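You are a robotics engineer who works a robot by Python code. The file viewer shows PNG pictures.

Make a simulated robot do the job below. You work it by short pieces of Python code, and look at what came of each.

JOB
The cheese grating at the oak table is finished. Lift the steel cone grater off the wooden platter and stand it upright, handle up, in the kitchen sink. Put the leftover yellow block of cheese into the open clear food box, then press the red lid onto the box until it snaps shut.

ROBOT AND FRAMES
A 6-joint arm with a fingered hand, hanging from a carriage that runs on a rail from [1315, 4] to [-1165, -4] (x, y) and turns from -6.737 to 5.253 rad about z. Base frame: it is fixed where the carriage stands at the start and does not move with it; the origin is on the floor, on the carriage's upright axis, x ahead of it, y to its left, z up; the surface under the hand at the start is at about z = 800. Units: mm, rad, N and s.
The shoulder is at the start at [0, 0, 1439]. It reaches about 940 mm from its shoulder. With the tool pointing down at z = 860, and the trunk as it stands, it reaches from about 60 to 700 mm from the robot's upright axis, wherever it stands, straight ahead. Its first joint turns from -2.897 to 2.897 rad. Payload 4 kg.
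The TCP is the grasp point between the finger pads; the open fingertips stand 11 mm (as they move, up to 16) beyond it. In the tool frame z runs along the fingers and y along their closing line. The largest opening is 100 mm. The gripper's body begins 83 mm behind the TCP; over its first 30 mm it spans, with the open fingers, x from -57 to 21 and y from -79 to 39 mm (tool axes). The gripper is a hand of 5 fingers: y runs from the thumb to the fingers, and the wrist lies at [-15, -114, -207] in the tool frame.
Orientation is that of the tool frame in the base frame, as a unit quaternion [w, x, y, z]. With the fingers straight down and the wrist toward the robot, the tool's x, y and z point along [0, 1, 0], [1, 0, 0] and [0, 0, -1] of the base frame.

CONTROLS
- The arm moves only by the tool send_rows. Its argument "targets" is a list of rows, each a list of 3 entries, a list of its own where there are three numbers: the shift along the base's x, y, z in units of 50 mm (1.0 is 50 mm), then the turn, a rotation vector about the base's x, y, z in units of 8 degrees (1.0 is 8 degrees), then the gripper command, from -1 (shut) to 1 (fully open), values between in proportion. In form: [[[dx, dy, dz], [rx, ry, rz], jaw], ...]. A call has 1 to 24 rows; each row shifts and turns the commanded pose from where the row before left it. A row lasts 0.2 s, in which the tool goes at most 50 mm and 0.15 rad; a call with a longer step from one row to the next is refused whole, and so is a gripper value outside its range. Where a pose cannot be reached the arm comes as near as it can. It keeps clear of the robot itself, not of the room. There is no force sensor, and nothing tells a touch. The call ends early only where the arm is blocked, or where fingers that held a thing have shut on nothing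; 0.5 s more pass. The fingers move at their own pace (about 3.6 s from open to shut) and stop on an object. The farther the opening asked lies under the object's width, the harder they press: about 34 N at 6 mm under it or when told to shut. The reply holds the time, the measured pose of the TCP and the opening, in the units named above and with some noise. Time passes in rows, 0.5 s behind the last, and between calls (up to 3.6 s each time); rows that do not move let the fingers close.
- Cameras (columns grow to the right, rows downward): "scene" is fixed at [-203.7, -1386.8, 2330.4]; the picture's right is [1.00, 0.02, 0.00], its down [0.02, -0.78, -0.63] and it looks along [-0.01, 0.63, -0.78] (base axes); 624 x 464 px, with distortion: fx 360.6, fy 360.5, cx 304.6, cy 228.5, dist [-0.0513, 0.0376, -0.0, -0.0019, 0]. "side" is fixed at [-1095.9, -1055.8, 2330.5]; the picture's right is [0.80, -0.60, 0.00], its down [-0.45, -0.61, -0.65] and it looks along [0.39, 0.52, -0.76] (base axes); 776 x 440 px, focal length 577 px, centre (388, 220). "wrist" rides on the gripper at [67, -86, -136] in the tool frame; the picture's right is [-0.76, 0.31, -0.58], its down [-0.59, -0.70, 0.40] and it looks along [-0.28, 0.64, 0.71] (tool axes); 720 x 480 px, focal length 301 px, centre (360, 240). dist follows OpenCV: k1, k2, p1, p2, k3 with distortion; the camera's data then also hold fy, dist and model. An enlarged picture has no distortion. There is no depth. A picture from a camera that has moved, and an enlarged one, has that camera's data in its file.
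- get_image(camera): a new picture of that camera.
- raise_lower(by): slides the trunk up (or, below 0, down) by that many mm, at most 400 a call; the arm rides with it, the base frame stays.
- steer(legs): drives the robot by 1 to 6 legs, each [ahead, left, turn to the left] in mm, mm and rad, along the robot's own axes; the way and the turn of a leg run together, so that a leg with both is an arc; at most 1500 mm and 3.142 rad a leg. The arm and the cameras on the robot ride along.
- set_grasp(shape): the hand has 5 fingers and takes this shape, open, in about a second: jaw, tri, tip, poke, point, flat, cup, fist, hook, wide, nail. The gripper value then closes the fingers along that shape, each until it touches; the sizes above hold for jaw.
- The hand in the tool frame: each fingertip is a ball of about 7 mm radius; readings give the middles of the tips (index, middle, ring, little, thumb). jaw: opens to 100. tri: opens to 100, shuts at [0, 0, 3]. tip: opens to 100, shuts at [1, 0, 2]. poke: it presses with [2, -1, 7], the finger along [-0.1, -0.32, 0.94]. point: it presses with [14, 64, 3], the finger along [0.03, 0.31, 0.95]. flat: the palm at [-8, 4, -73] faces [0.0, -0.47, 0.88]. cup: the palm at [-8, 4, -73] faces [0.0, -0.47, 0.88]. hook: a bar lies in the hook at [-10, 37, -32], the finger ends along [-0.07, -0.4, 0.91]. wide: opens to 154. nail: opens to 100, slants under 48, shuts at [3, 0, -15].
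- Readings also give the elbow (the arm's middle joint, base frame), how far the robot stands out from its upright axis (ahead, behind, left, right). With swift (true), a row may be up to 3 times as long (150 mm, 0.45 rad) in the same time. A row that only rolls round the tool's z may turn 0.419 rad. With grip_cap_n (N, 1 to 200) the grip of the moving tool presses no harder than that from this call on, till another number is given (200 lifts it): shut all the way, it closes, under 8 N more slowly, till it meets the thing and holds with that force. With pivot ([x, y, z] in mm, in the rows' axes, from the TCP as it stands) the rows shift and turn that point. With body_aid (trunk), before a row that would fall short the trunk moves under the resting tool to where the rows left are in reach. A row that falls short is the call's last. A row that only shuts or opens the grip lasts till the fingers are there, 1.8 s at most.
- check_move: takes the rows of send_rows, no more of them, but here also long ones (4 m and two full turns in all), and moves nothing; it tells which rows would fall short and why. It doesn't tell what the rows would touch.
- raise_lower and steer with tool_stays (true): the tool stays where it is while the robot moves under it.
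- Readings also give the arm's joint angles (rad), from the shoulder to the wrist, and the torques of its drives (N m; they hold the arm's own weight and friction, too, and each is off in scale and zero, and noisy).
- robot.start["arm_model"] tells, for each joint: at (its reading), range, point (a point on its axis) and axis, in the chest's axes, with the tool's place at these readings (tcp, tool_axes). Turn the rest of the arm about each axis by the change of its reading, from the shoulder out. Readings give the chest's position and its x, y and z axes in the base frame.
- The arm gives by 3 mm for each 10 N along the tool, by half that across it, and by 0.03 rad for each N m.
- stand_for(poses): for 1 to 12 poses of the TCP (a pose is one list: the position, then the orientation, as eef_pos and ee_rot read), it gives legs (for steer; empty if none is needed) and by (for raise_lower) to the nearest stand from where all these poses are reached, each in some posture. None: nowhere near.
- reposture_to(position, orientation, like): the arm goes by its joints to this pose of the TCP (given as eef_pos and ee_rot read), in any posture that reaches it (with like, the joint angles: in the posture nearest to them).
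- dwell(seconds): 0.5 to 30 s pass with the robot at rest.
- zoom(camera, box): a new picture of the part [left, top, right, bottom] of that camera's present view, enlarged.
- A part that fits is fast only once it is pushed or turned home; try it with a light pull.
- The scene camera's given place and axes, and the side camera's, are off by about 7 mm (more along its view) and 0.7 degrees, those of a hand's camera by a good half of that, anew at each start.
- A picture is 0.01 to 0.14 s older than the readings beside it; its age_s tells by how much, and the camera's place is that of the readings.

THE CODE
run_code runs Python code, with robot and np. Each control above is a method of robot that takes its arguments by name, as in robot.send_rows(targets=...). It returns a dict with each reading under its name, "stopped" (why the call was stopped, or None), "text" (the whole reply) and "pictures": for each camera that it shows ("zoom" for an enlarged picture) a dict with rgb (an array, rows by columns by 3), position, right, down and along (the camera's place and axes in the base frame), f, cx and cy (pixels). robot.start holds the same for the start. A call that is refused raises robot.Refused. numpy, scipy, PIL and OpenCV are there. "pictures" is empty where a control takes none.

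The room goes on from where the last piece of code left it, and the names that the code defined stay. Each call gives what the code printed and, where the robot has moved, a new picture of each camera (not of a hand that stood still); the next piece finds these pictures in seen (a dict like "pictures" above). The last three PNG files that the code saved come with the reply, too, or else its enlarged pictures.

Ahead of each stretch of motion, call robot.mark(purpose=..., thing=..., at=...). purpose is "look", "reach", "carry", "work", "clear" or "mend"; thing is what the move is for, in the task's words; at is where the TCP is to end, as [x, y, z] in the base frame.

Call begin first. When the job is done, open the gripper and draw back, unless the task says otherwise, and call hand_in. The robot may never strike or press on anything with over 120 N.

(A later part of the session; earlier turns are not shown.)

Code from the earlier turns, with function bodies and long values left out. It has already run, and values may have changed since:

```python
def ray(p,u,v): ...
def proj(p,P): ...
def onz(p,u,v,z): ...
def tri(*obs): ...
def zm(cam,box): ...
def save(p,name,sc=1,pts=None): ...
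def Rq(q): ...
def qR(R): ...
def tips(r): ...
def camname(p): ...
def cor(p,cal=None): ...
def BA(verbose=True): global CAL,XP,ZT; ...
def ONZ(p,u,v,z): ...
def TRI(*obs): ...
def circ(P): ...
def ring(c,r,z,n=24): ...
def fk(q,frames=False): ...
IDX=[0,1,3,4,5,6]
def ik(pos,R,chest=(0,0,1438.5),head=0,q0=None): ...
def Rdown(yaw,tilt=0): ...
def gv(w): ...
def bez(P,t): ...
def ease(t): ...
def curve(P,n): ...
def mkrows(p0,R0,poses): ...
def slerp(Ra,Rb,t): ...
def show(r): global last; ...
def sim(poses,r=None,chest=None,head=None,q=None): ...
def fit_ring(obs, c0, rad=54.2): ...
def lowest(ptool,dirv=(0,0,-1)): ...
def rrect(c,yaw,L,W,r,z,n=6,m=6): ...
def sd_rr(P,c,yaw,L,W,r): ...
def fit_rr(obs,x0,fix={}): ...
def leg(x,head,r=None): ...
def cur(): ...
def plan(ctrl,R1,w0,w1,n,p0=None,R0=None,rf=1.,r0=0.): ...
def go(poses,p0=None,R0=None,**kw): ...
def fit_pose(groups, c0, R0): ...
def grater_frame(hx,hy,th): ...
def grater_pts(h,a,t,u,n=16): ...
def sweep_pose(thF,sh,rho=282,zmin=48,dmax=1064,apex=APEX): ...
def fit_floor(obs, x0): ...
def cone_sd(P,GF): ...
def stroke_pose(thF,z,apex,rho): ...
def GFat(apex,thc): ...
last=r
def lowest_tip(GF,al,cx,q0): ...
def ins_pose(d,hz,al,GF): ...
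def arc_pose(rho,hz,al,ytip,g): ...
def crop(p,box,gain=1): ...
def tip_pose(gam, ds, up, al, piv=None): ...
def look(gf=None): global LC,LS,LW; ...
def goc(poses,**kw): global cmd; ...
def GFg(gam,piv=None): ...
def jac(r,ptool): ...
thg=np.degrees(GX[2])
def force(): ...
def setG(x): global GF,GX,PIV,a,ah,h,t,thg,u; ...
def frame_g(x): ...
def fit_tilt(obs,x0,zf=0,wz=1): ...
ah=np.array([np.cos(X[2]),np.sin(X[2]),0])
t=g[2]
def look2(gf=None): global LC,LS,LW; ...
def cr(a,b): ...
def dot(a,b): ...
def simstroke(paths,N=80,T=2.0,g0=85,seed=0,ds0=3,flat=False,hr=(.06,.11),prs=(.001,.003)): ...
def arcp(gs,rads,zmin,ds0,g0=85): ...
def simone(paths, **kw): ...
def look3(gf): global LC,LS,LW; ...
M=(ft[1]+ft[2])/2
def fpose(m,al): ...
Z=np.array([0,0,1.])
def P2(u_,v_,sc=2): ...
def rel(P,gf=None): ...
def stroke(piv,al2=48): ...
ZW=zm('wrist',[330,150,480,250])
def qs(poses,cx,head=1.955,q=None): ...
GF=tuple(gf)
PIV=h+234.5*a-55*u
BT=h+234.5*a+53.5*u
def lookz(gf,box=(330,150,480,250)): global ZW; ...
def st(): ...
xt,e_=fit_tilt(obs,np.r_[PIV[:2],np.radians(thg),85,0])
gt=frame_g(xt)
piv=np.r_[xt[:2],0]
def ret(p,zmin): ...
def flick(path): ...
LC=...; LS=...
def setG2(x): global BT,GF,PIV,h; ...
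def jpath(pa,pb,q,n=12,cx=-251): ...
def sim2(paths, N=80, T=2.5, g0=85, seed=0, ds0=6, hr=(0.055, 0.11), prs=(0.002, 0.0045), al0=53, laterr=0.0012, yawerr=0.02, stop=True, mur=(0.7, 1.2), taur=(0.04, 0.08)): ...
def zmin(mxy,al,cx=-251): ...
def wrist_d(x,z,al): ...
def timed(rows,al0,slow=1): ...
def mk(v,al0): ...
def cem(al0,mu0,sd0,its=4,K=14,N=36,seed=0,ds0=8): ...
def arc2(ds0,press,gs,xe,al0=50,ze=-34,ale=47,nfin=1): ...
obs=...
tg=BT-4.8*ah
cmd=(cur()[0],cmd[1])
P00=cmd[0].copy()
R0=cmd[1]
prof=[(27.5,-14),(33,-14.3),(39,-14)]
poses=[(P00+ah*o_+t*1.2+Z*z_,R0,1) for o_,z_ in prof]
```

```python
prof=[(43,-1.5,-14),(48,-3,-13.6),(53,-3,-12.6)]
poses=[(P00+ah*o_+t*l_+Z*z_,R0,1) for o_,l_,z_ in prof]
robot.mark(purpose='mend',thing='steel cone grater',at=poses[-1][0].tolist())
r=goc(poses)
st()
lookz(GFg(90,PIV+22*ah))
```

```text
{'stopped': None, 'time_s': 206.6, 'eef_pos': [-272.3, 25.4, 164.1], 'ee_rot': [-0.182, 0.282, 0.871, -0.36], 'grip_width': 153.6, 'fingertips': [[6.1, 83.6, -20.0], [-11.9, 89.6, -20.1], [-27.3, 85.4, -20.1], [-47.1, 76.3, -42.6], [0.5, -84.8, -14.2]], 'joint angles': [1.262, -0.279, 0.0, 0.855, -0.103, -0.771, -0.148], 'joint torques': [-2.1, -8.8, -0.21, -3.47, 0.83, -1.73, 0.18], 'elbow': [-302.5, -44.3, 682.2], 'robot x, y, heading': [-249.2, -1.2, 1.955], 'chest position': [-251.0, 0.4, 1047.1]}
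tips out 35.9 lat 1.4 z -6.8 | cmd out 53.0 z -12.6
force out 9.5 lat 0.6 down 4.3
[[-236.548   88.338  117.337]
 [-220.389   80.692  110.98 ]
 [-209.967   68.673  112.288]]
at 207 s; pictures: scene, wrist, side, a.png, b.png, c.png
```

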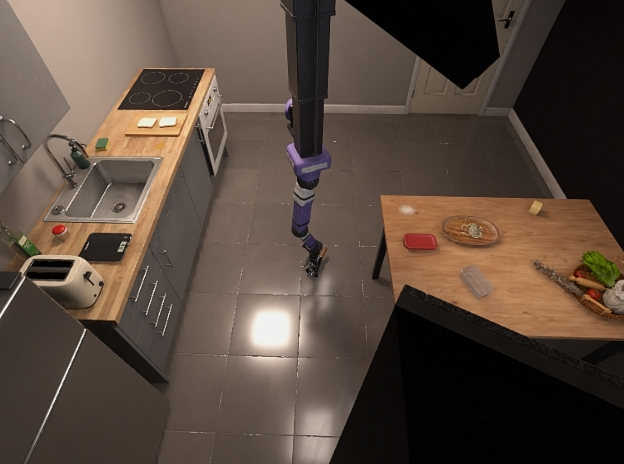

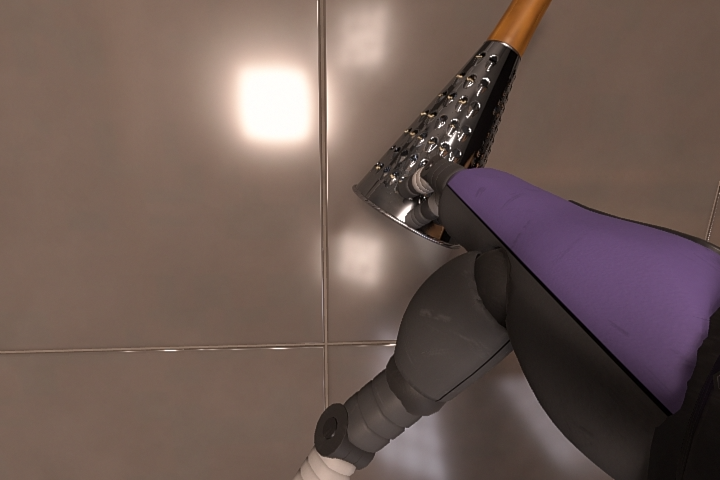

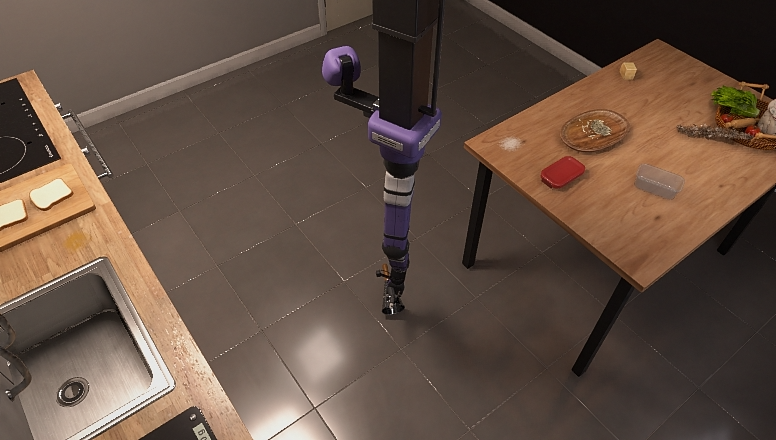

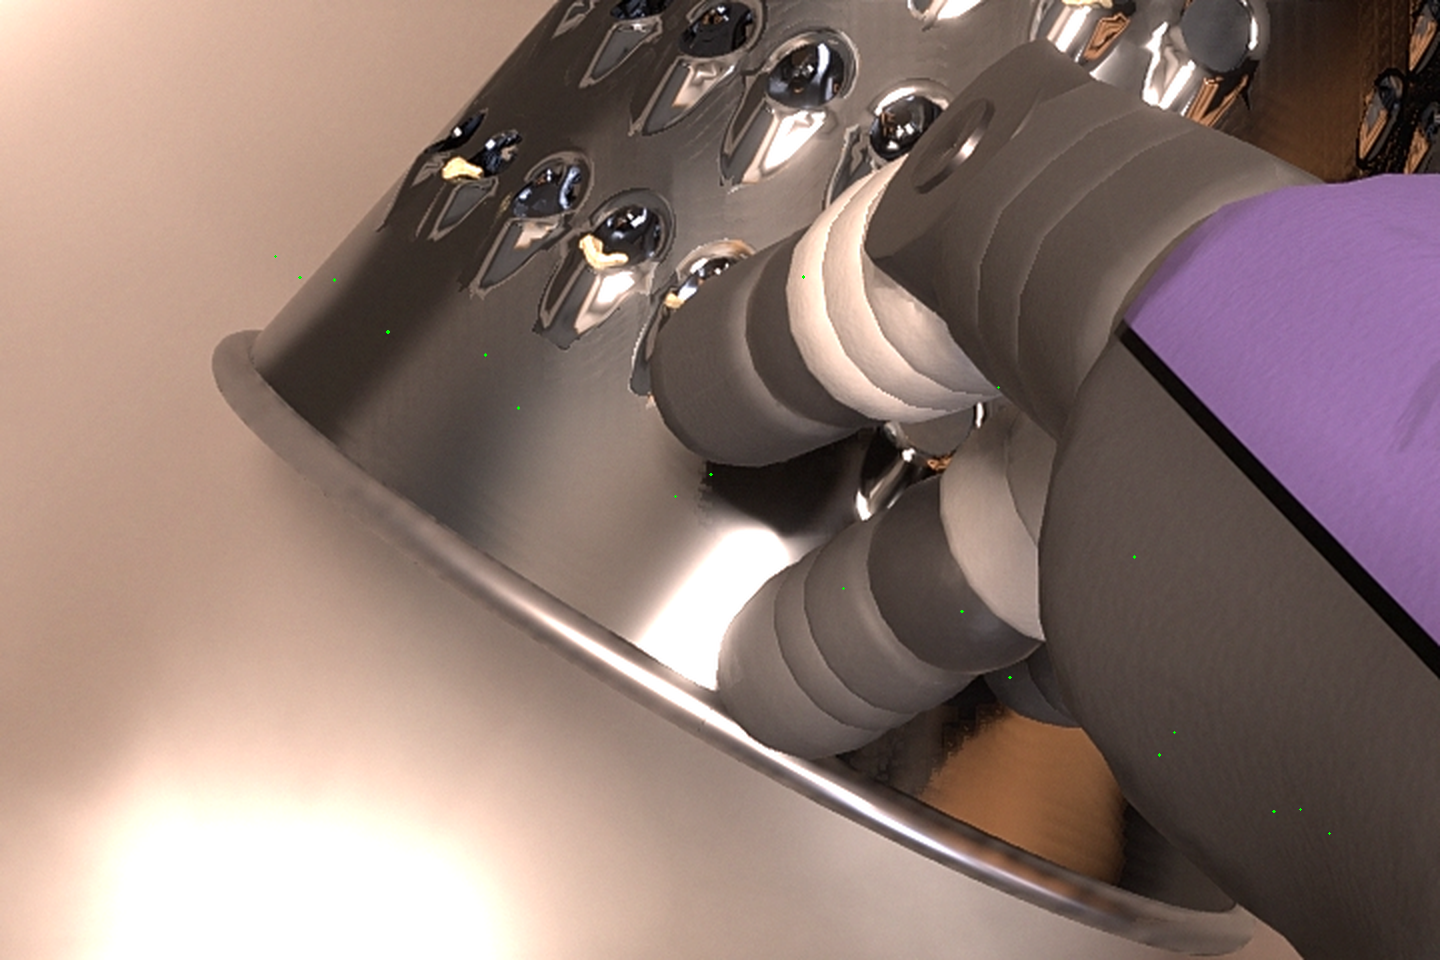

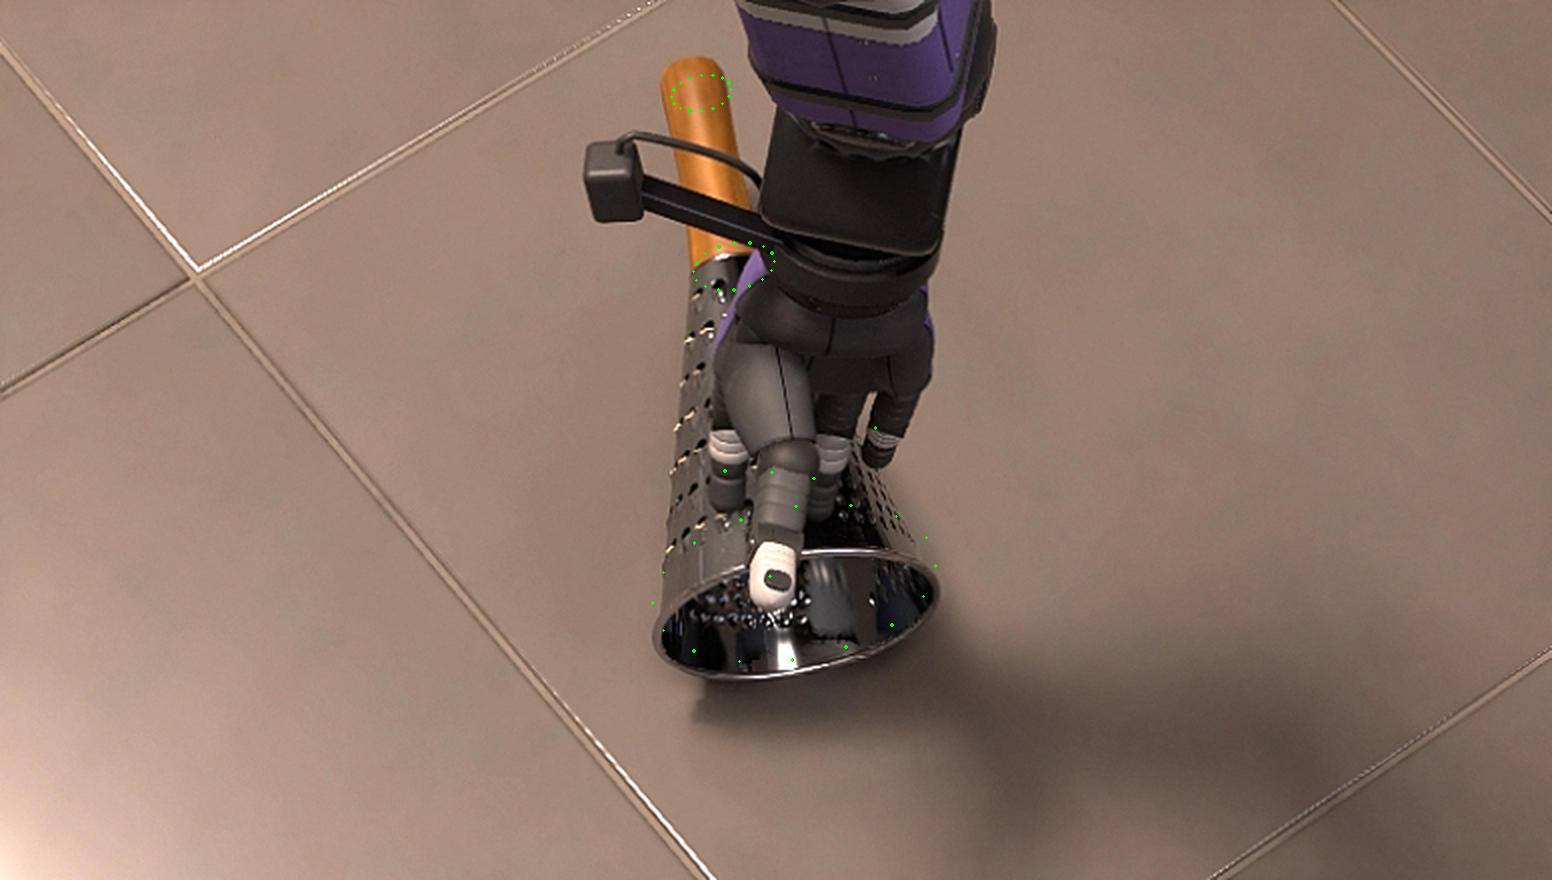

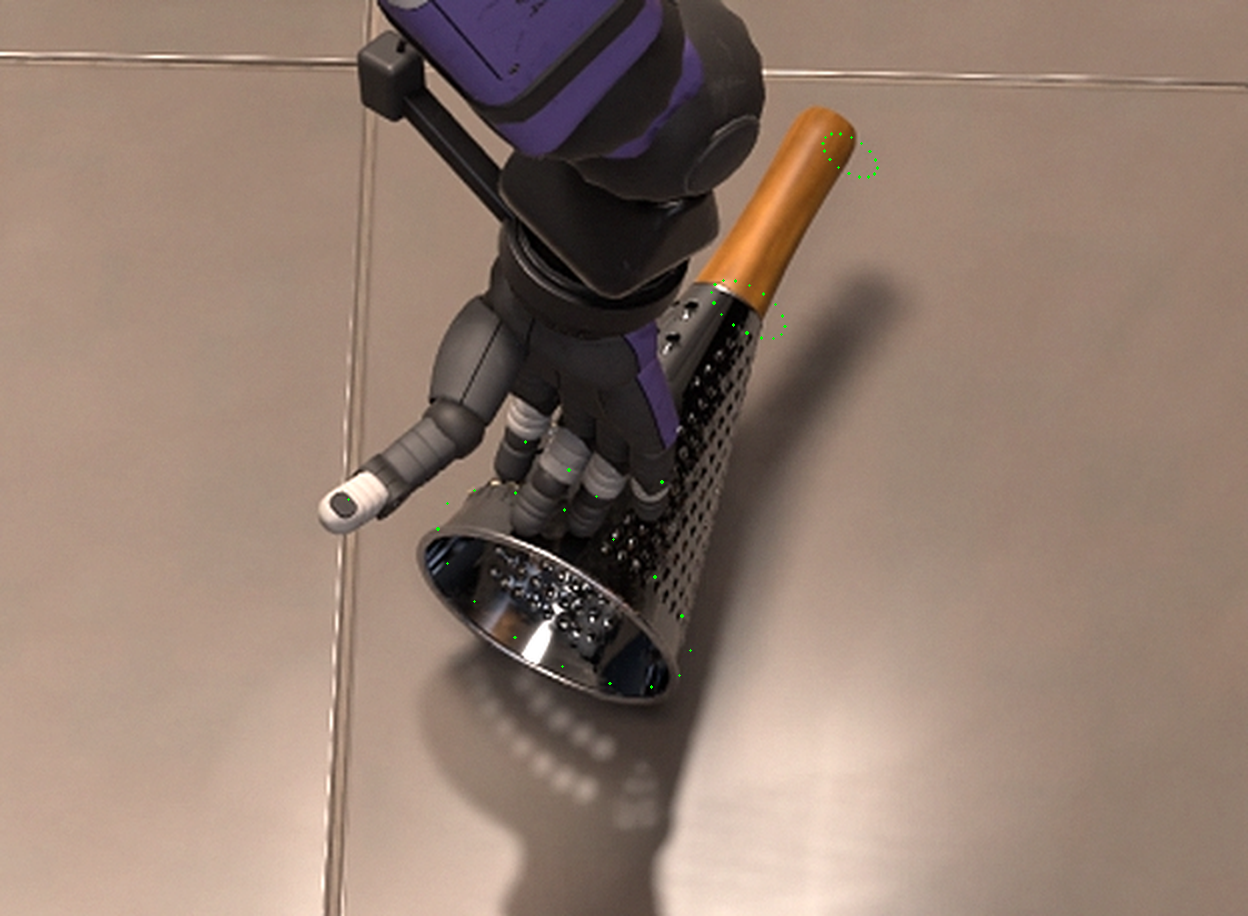

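```python
def fresh():
    r=robot.get_image(camera='wrist');show(r);return r
fresh();st()
obs=[(ZW,'rim',*P2(*p)) for p in [(233,362),(350,487),(520,602),(680,698),(900,820),(1100,908),(1220,933)]]
obs+=[(LW,'collar',503,52)]
obs+=[(LS,'rim',*P2(*p)) for p in [(657,635),(770,677),(937,595),(850,550),(700,582),(880,650)]]+[(LS,'end',*P2(693,73))]
obs+=[(LC,'rim',*P2(*p)) for p in [(420,555),(465,530),(675,675),(630,700),(500,652),(600,578)]]+[(LC,'end',*P2(829,128)),(LC,'collar',*P2(731,303))]
def tfit(obs,x0):
    global xt,gt,piv
    xt,e_=fit_tilt(obs,x0,zf=-1.3);print(xt,np.degrees(xt[2]),e_)
    gt=frame_g(xt);print(rel(tips(last)[:4],gt));piv=np.r_[xt[:2],0]
    for k in (1,2): 
        d=tips(last)[k]-piv;print(np.round([d@ah,d@t,d[2]],1))
    d=cmd[0]+cmd[1].apply(M)-piv;print('cmd M',np.round([d@ah,d@t,d[2]],1))
tfit(obs,np.r_[PIV[:2]+22*ah[:2],np.radians(thg),85,0])
```

```text
{'stopped': None, 'time_s': None, 'eef_pos': None, 'ee_rot': None, 'grip_width': None, 'fingertips': None, 'joint angles': None, 'joint torques': None, 'elbow': None, 'robot x, y, heading': None, 'chest position': None}
Traceback (most recent call last):
  File "code114", line 3, in <module>
    fresh();st()
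            ~~^^
  File "code94", line 7, in st
    d=tips(last)[1:3].mean(0)-TIP0;c_=cmd[0]-P00
      ~~~~^^^^^^
  File "code8", line 5, in tips
    def tips(r): return Rq(r['ee_rot']).apply(np.array(r['fingertips']))+np.array(r['eef_pos'])
                           ~^^^^^^^^^^
KeyError: 'ee_rot'
at 207 s; pictures: none, as the robot has not moved
```

```python
last=r
obs=[(LS,'rim',*P2(*p)) for p in [(657,635),(770,677),(937,595),(850,550),(700,582),(880,650)]]+[(LS,'end',*P2(693,73))]
obs+=[(LC,'rim',*P2(*p)) for p in [(420,555),(465,530),(675,675),(630,700),(500,652),(600,578)]]+[(LC,'end',*P2(829,128)),(LC,'collar',*P2(731,303))]
obs+=[(ZW,'rim',*P2(*p)) for p in [(233,362),(350,487),(520,602),(680,698),(900,820),(1100,908),(1220,933)]]
def tfit(obs,x0):
    global xt,gt,piv
    xt,e_=fit_tilt(obs,x0,zf=-1.3);print(xt,np.degrees(xt[2]),e_)
    gt=frame_g(xt);print(rel(tips(last)[:4],gt));piv=np.r_[xt[:2],0];fing()
def fing():
    for k in (1,2): 
        d=tips(last)[k]-piv;print(np.round([d@ah,d@t,d[2]],1))
    d=cmd[0]+cmd[1].apply(M)-piv;print('cmd M',np.round([d@ah,d@t,d[2]],1))
tfit(obs,np.r_[PIV[:2]+22*ah[:2],np.radians(thg),85,0])
poses=[fpose(piv+ah*o_+t*l_+Z*z_,50) for o_,l_,z_ in [(11,-2.5,107.6),(19,-2,106.6),(26,-2,105.0)]]
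print([(p[0]-cmd[0]).round(1) for p in poses])
```

```text
[-223.21    61.277   -2.033   83.429   -2.073] -116.48753706377384 1.2
[[ 31.6 -24.   61. ]
 [ 31.2  -6.1  54.7]
 [ 25.3   8.6  56.7]
 [ 32.9  32.4  75.5]]
[-18.5  -6.6 111. ]
[-12.7   8.3 112.3]
cmd M [  1.9  -4.  105.5]
[array([-2.9, -8.7,  2.1]), array([ -6.2, -16.1,   1.1]), array([ -9.5, -22.2,  -0.5])]
at 207 s; pictures: none, as the robot has not moved
```

```python
def setdir(deg):
    global ah,t
    ah=np.array([np.cos(np.radians(deg)),np.sin(np.radians(deg)),0]);t=np.cross(Z,ah)
setdir(-116.7)
poses=[fpose(piv+ah*o_+t*l_+Z*z_,50) for o_,l_,z_ in [(8,-3.2,106.9),(16,-2.6,106.4),(23,-2.4,105.0)]]
robot.mark(purpose='mend',thing='steel cone grater',at=poses[-1][0].tolist())
r=goc(poses);force();fing()
lookz(frame_g(np.r_[xt[:3],73,xt[4]]))
```

```text
{'stopped': None, 'time_s': 208.3, 'eef_pos': [-285.8, -1.8, 163.0], 'ee_rot': [-0.185, 0.283, 0.866, -0.368], 'grip_width': 153.6, 'fingertips': [[6.1, 83.6, -20.0], [-10.7, 81.6, -14.8], [-27.6, 84.1, -19.4], [-47.1, 76.3, -42.6], [0.5, -84.8, -14.2]], 'joint angles': [1.361, -0.314, 0.0, 0.859, -0.065, -0.766, -0.267], 'joint torques': [-2.43, -2.84, -0.55, 0.6, -0.24, 0.56, 0.03], 'elbow': [-317.1, -45.6, 682.4], 'robot x, y, heading': [-249.2, -1.2, 1.955], 'chest position': [-251.5, -2.7, 1047.9]}
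force out 2.1 lat -0.7 down 2.2
[ 21.7  -8.8 111. ]
[ 20.4   8.8 110.3]
cmd M [ 23.   -2.4 105. ]
at 209 s; pictures: scene, wrist, side, a.png, b.png, c.png
```

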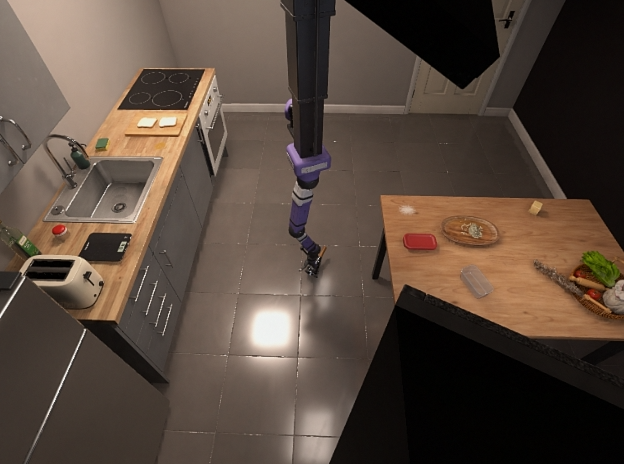

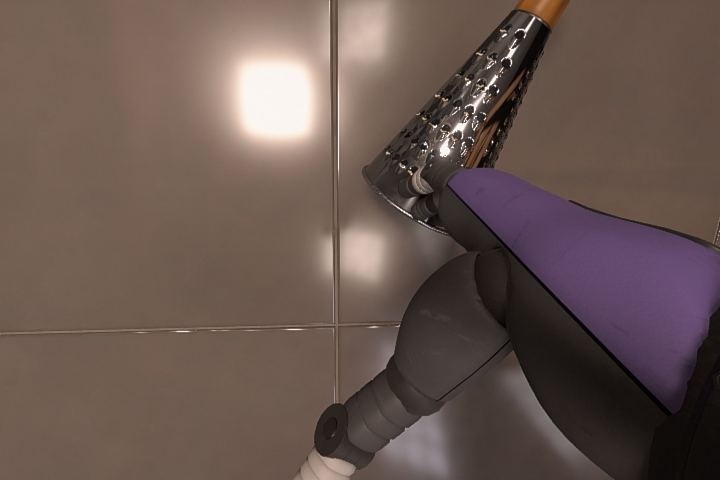

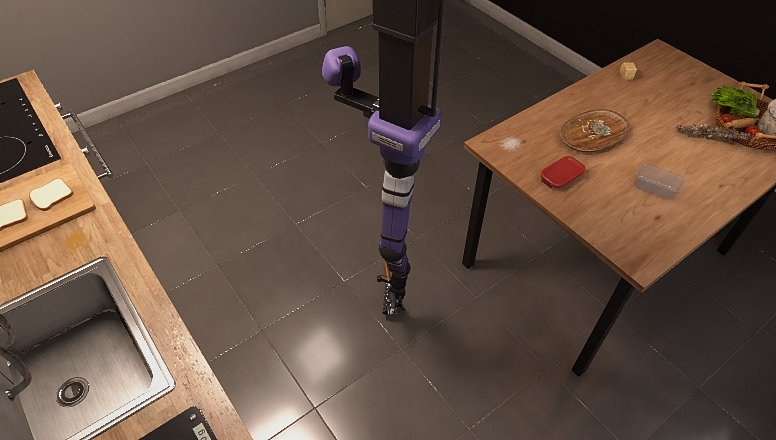

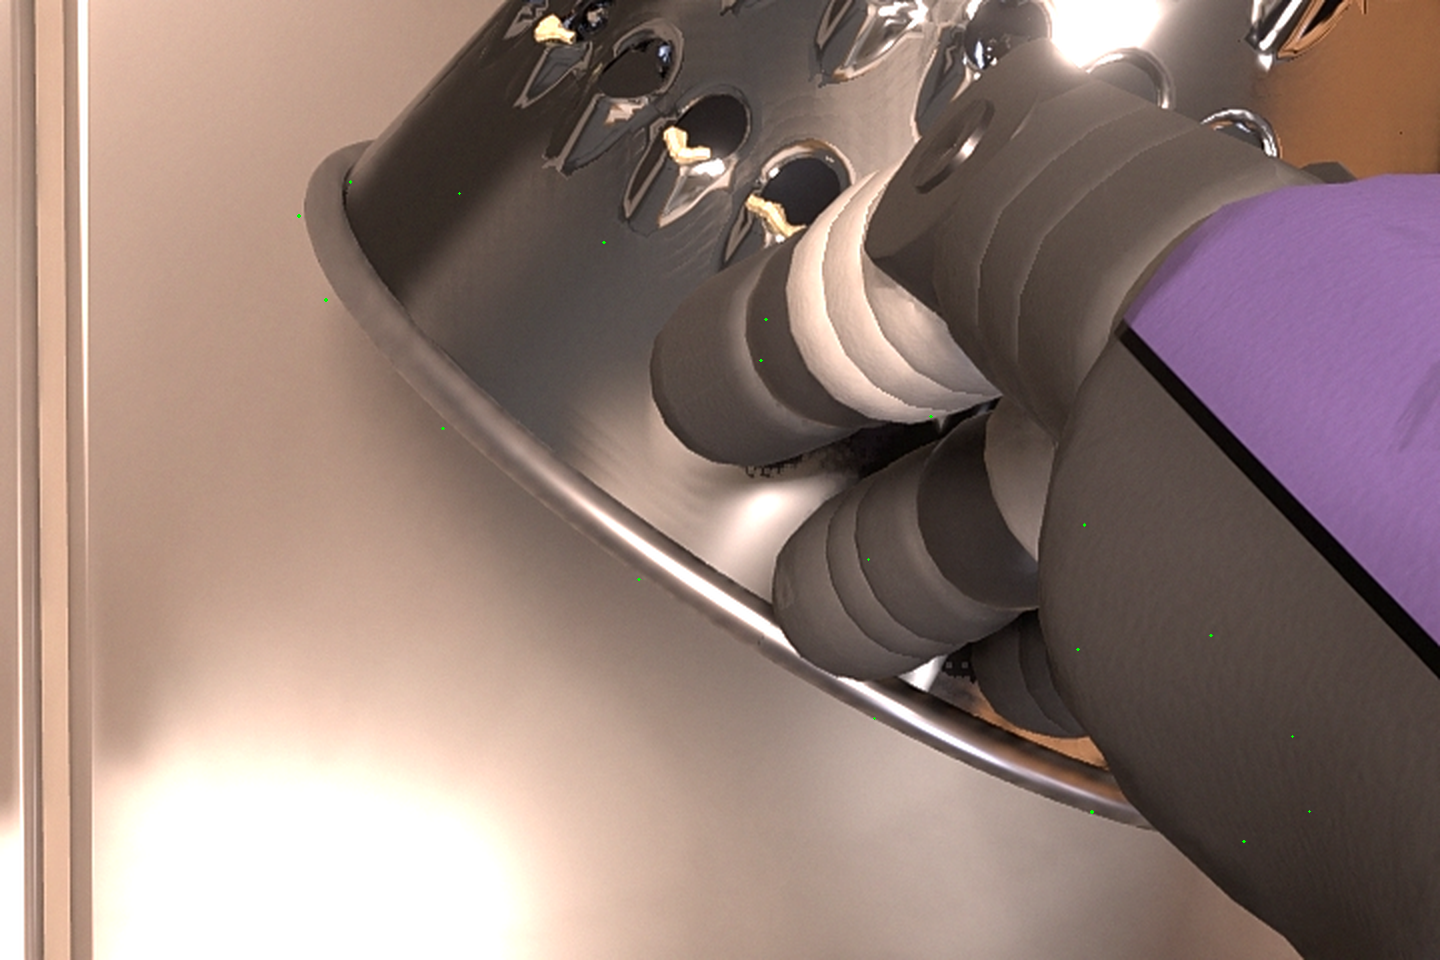

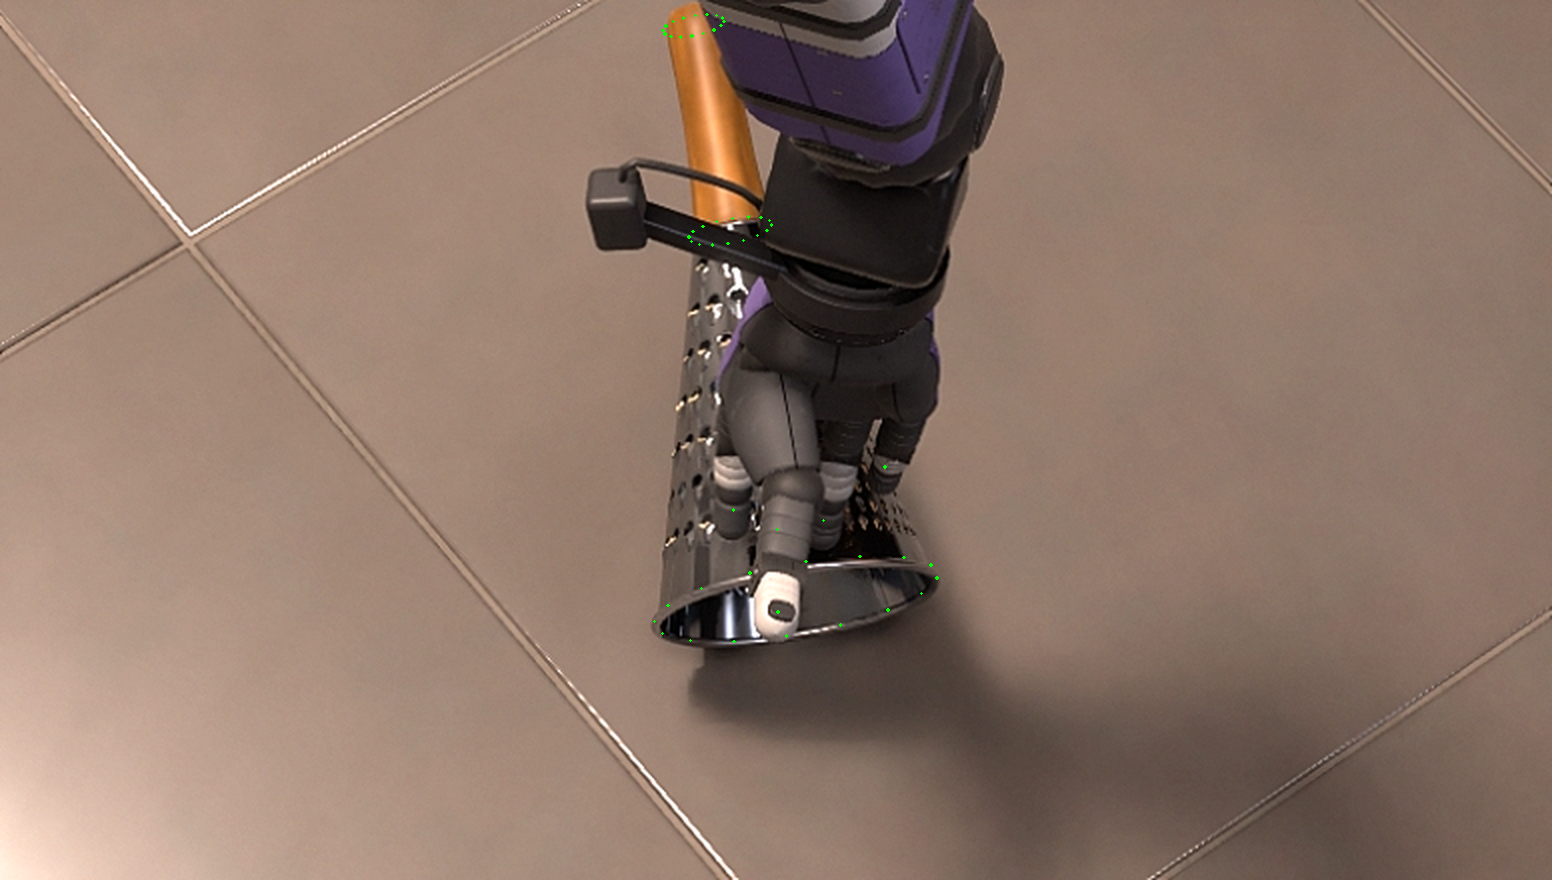

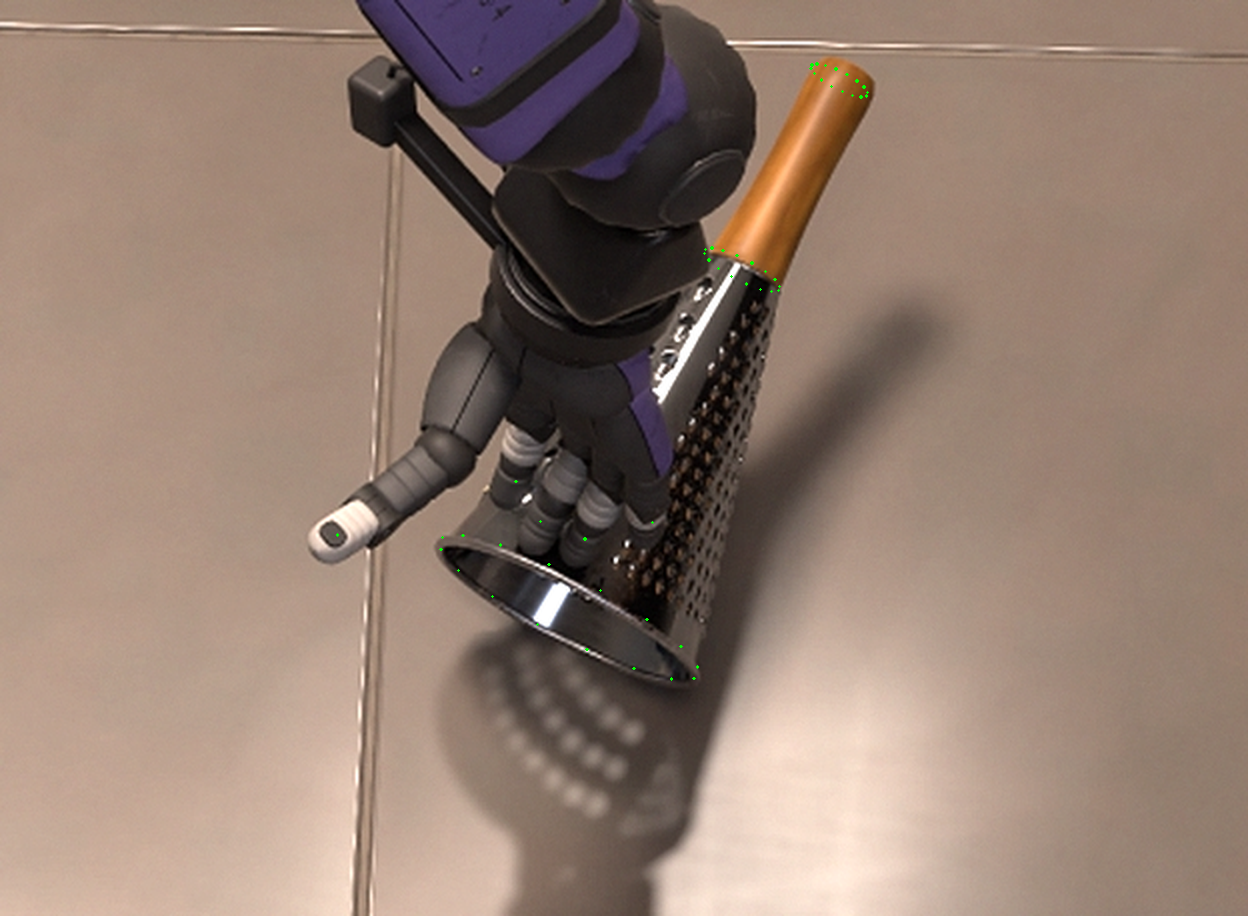

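```python
r=robot.dwell(seconds=0.5);show(r);force()
print(cur()[0]-cmd[0],(cur()[1]*cmd[1].inv()).as_rotvec(degrees=True)@np.c_[ah,t,Z])
obs=[(ZW,'rim',*P2(*p)) for p in [(325,205),(365,300),(480,422),(650,552),(760,625),(950,735),(1100,800)]]
obs+=[(LS,'rim',*P2(*p)) for p in [(655,625),(720,646),(937,578),(870,562),(700,597),(860,622)]]
obs+=[(LC,'rim',*P2(*p)) for p in [(439,548),(500,553),(698,676),(620,667),(500,607),(600,598)]]+[(LC,'end',*P2(845,80)),(LC,'collar',*P2(747,269))]
tfit(obs,np.r_[xt[:3],73,xt[4]])
lookz(gt)
```

```text
{'stopped': None, 'time_s': 209.2, 'eef_pos': [-287.3, -2.8, 162.0], 'ee_rot': [-0.185, 0.285, 0.864, -0.372], 'grip_width': 153.3, 'fingertips': [[6.1, 83.6, -20.0], [-12.1, 82.5, -15.7], [-28.2, 84.9, -19.7], [-47.1, 76.3, -42.6], [0.5, -84.8, -14.2]], 'joint angles': [1.353, -0.314, 0.0, 0.86, -0.063, -0.771, -0.257], 'joint torques': [-1.78, -2.5, -0.38, 0.52, -0.52, 0.99, -0.06], 'elbow': [-314.6, -45.9, 684.2], 'robot x, y, heading': [-249.2, -1.2, 1.955], 'chest position': [-251.4, -2.9, 1047.9]}
force out 1.1 lat -1.2 down 6.4
[ 0.55  -0.586  0.997] [ 0.832  1.714 -0.224]
[-221.924   60.35    -2.035   73.65    -2.606] -116.6009463588088 1.6
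[[ 17.9 -25.9  59.9]
 [  9.3  -9.3  58.3]
 [  9.9   7.4  57.2]
 [ 21.7  30.5  73.9]]
[ 22.6  -9.3 109.3]
[ 21.7   7.4 108.4]
cmd M [ 22.7  -4.  105. ]
at 213 s; pictures: scene, wrist, side, a.png, b.png, c.png
```

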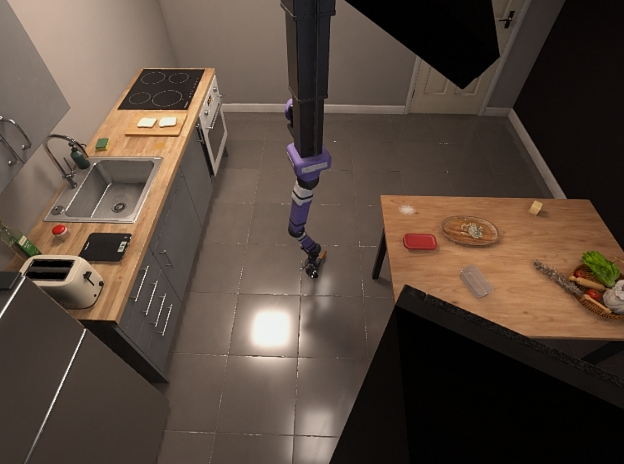

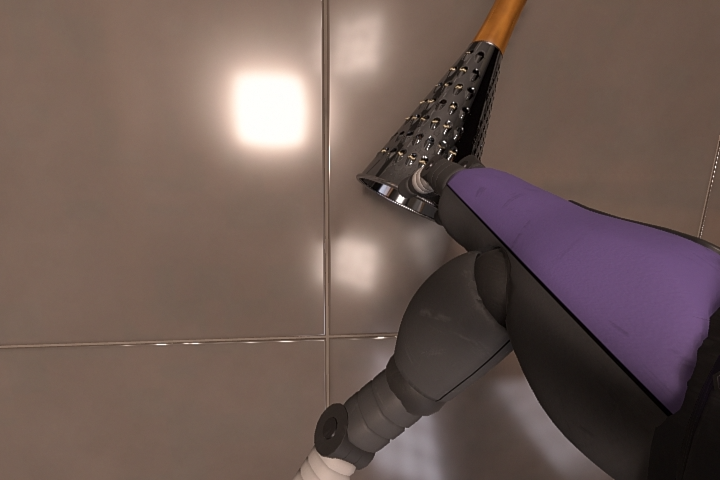

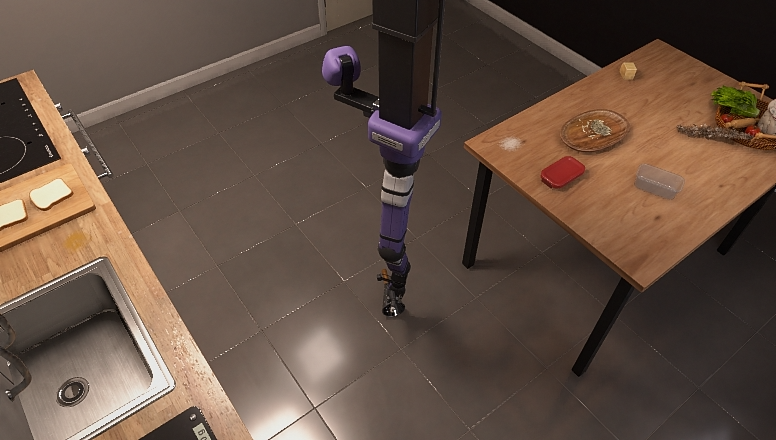

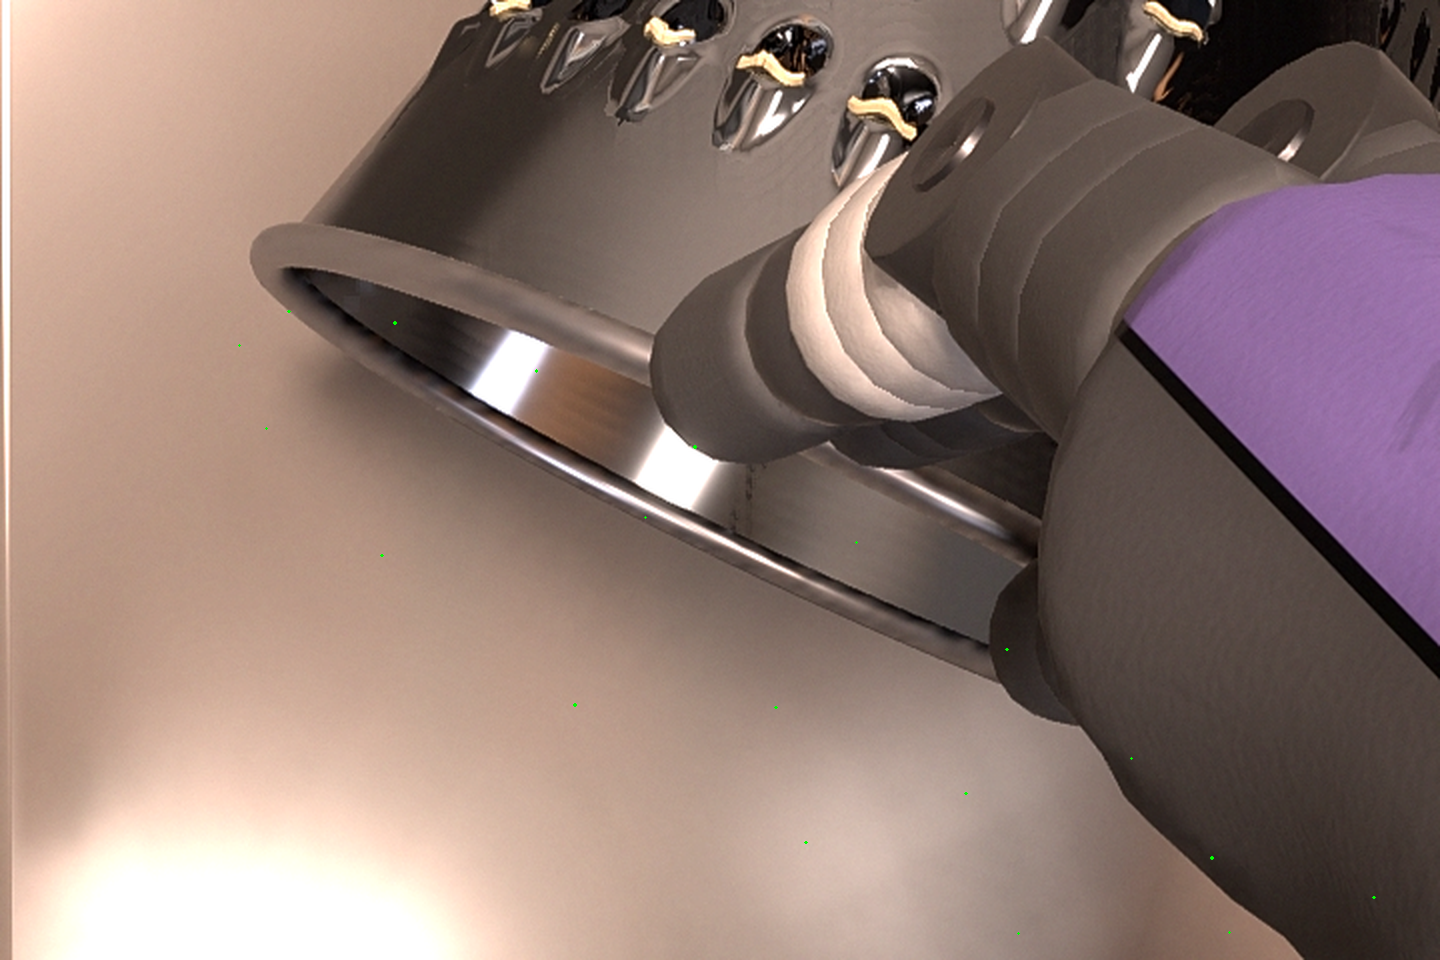

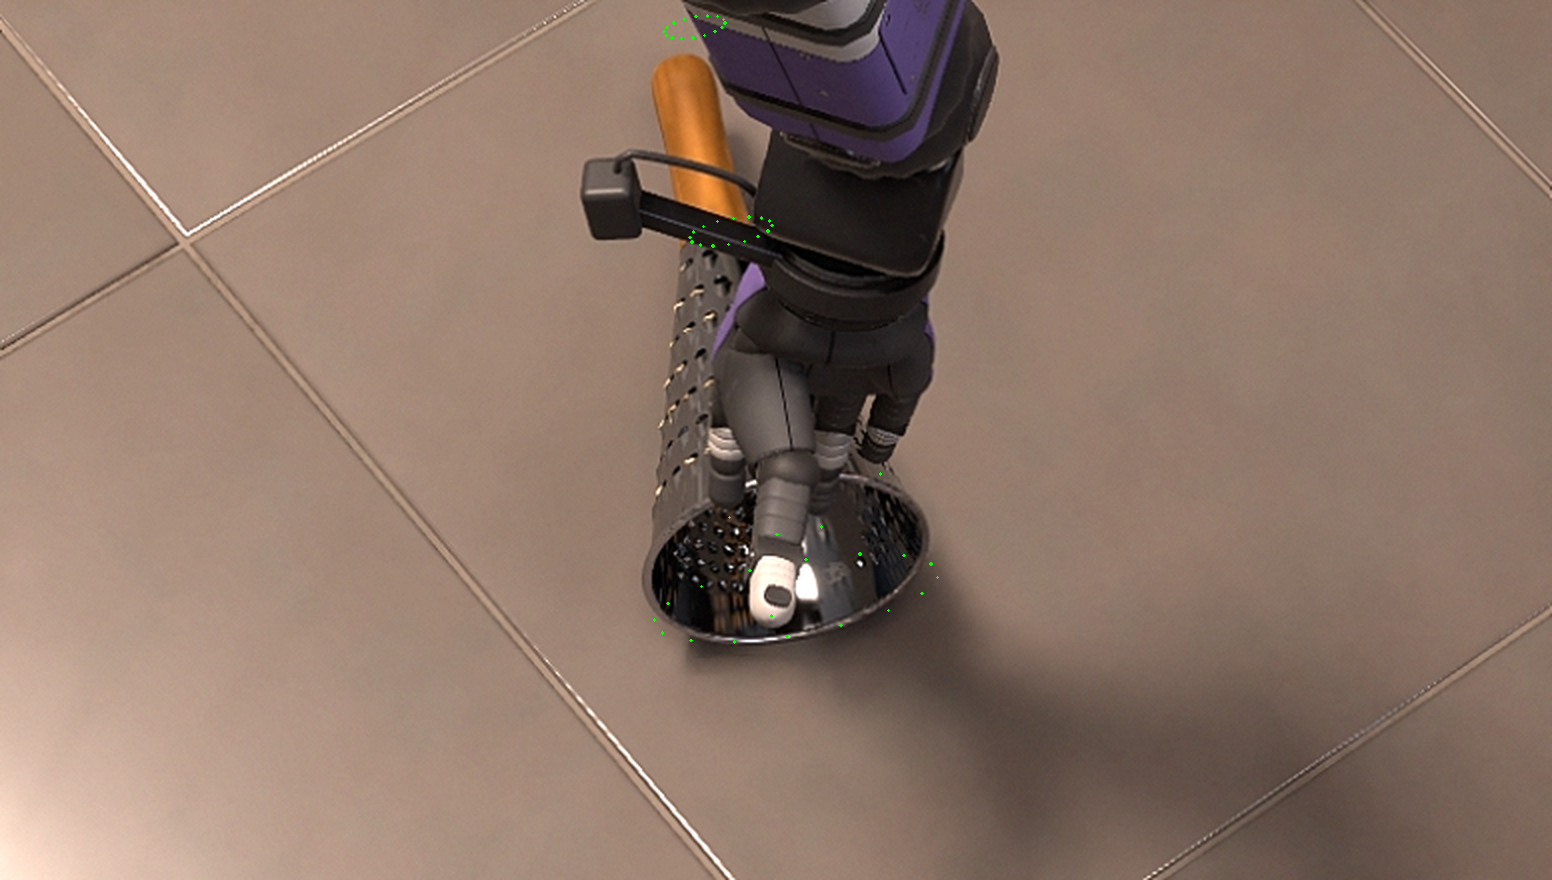

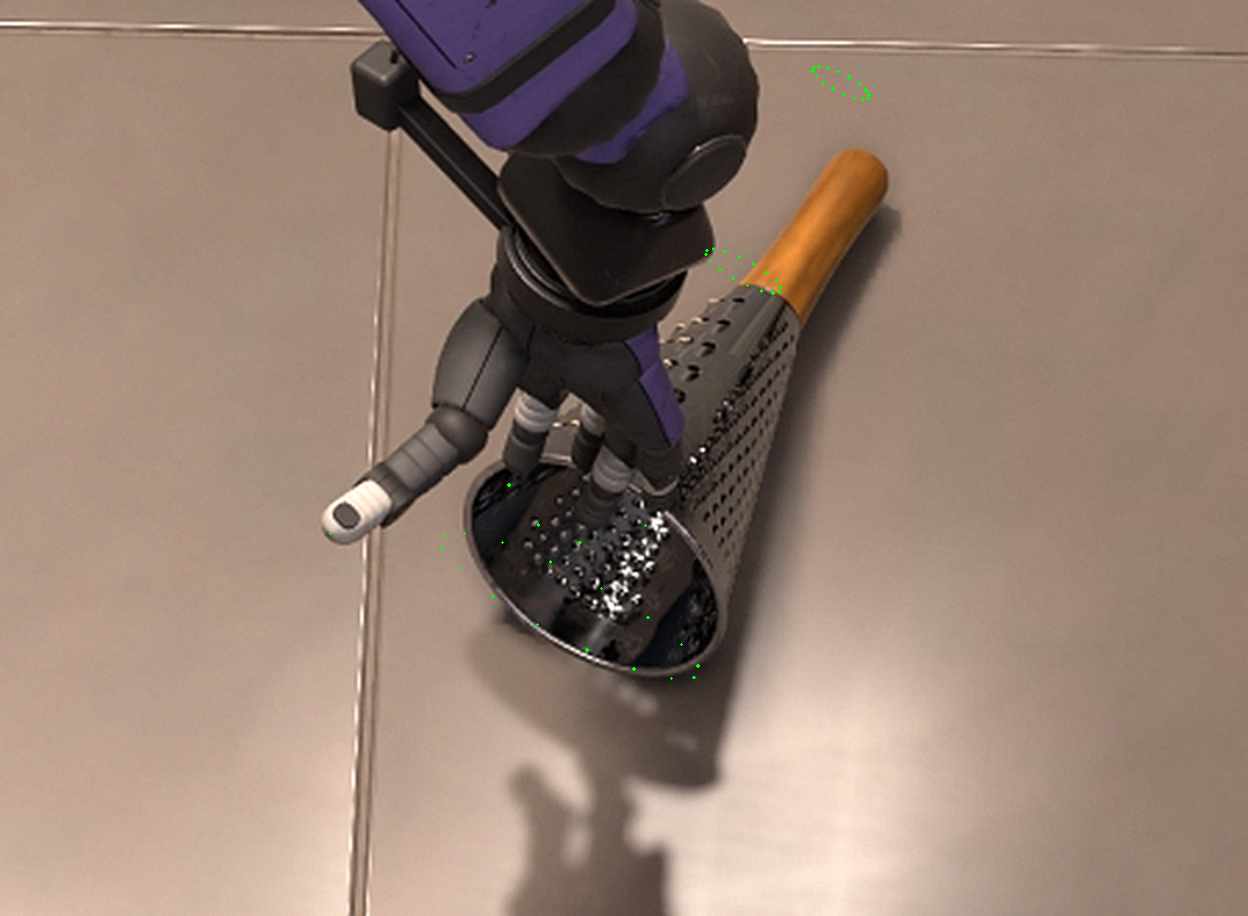

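```python
poses=[fpose(piv+ah*o_+t*l_+Z*z_,50) for o_,l_,z_ in [(17,-2.5,107.2),(14,-1.5,107.6)]]
robot.mark(purpose='mend',thing='steel cone grater',at=poses[-1][0].tolist())
r=goc(poses);force();fing()
print(cur()[0]-cmd[0],(cur()[1]*cmd[1].inv()).as_rotvec(degrees=True)@np.c_[ah,t,Z])
lookz(frame_g(np.r_[xt[:3],80,xt[4]]))
```

```text
{'stopped': None, 'time_s': 214.1, 'eef_pos': [-281.4, 4.6, 164.6], 'ee_rot': [-0.19, 0.28, 0.863, -0.376], 'grip_width': 152.5, 'fingertips': [[6.1, 83.6, -20.0], [-15.3, 77.9, -11.8], [-27.7, 83.9, -20.0], [-47.1, 76.3, -42.6], [0.5, -84.8, -14.2]], 'joint angles': [1.344, -0.291, 0.0, 0.85, -0.072, -0.799, -0.248], 'joint torques': [-2.98, -3.52, -0.25, 0.12, 0.26, -0.28, 0.05], 'elbow': [-309.5, -43.9, 682.1], 'robot x, y, heading': [-249.2, -1.2, 1.955], 'chest position': [-251.4, 0.2, 1047.5]}
force out 3.7 lat 0.2 down 1.0
[ 20.3  -6.4 111.6]
[ 13.    7.9 110.9]
cmd M [ 14.   -1.5 107.6]
[0.316 0.106 0.997] [0.136 1.177 0.104]
at 214 s; pictures: scene, wrist, side, a.png, b.png, c.png
```

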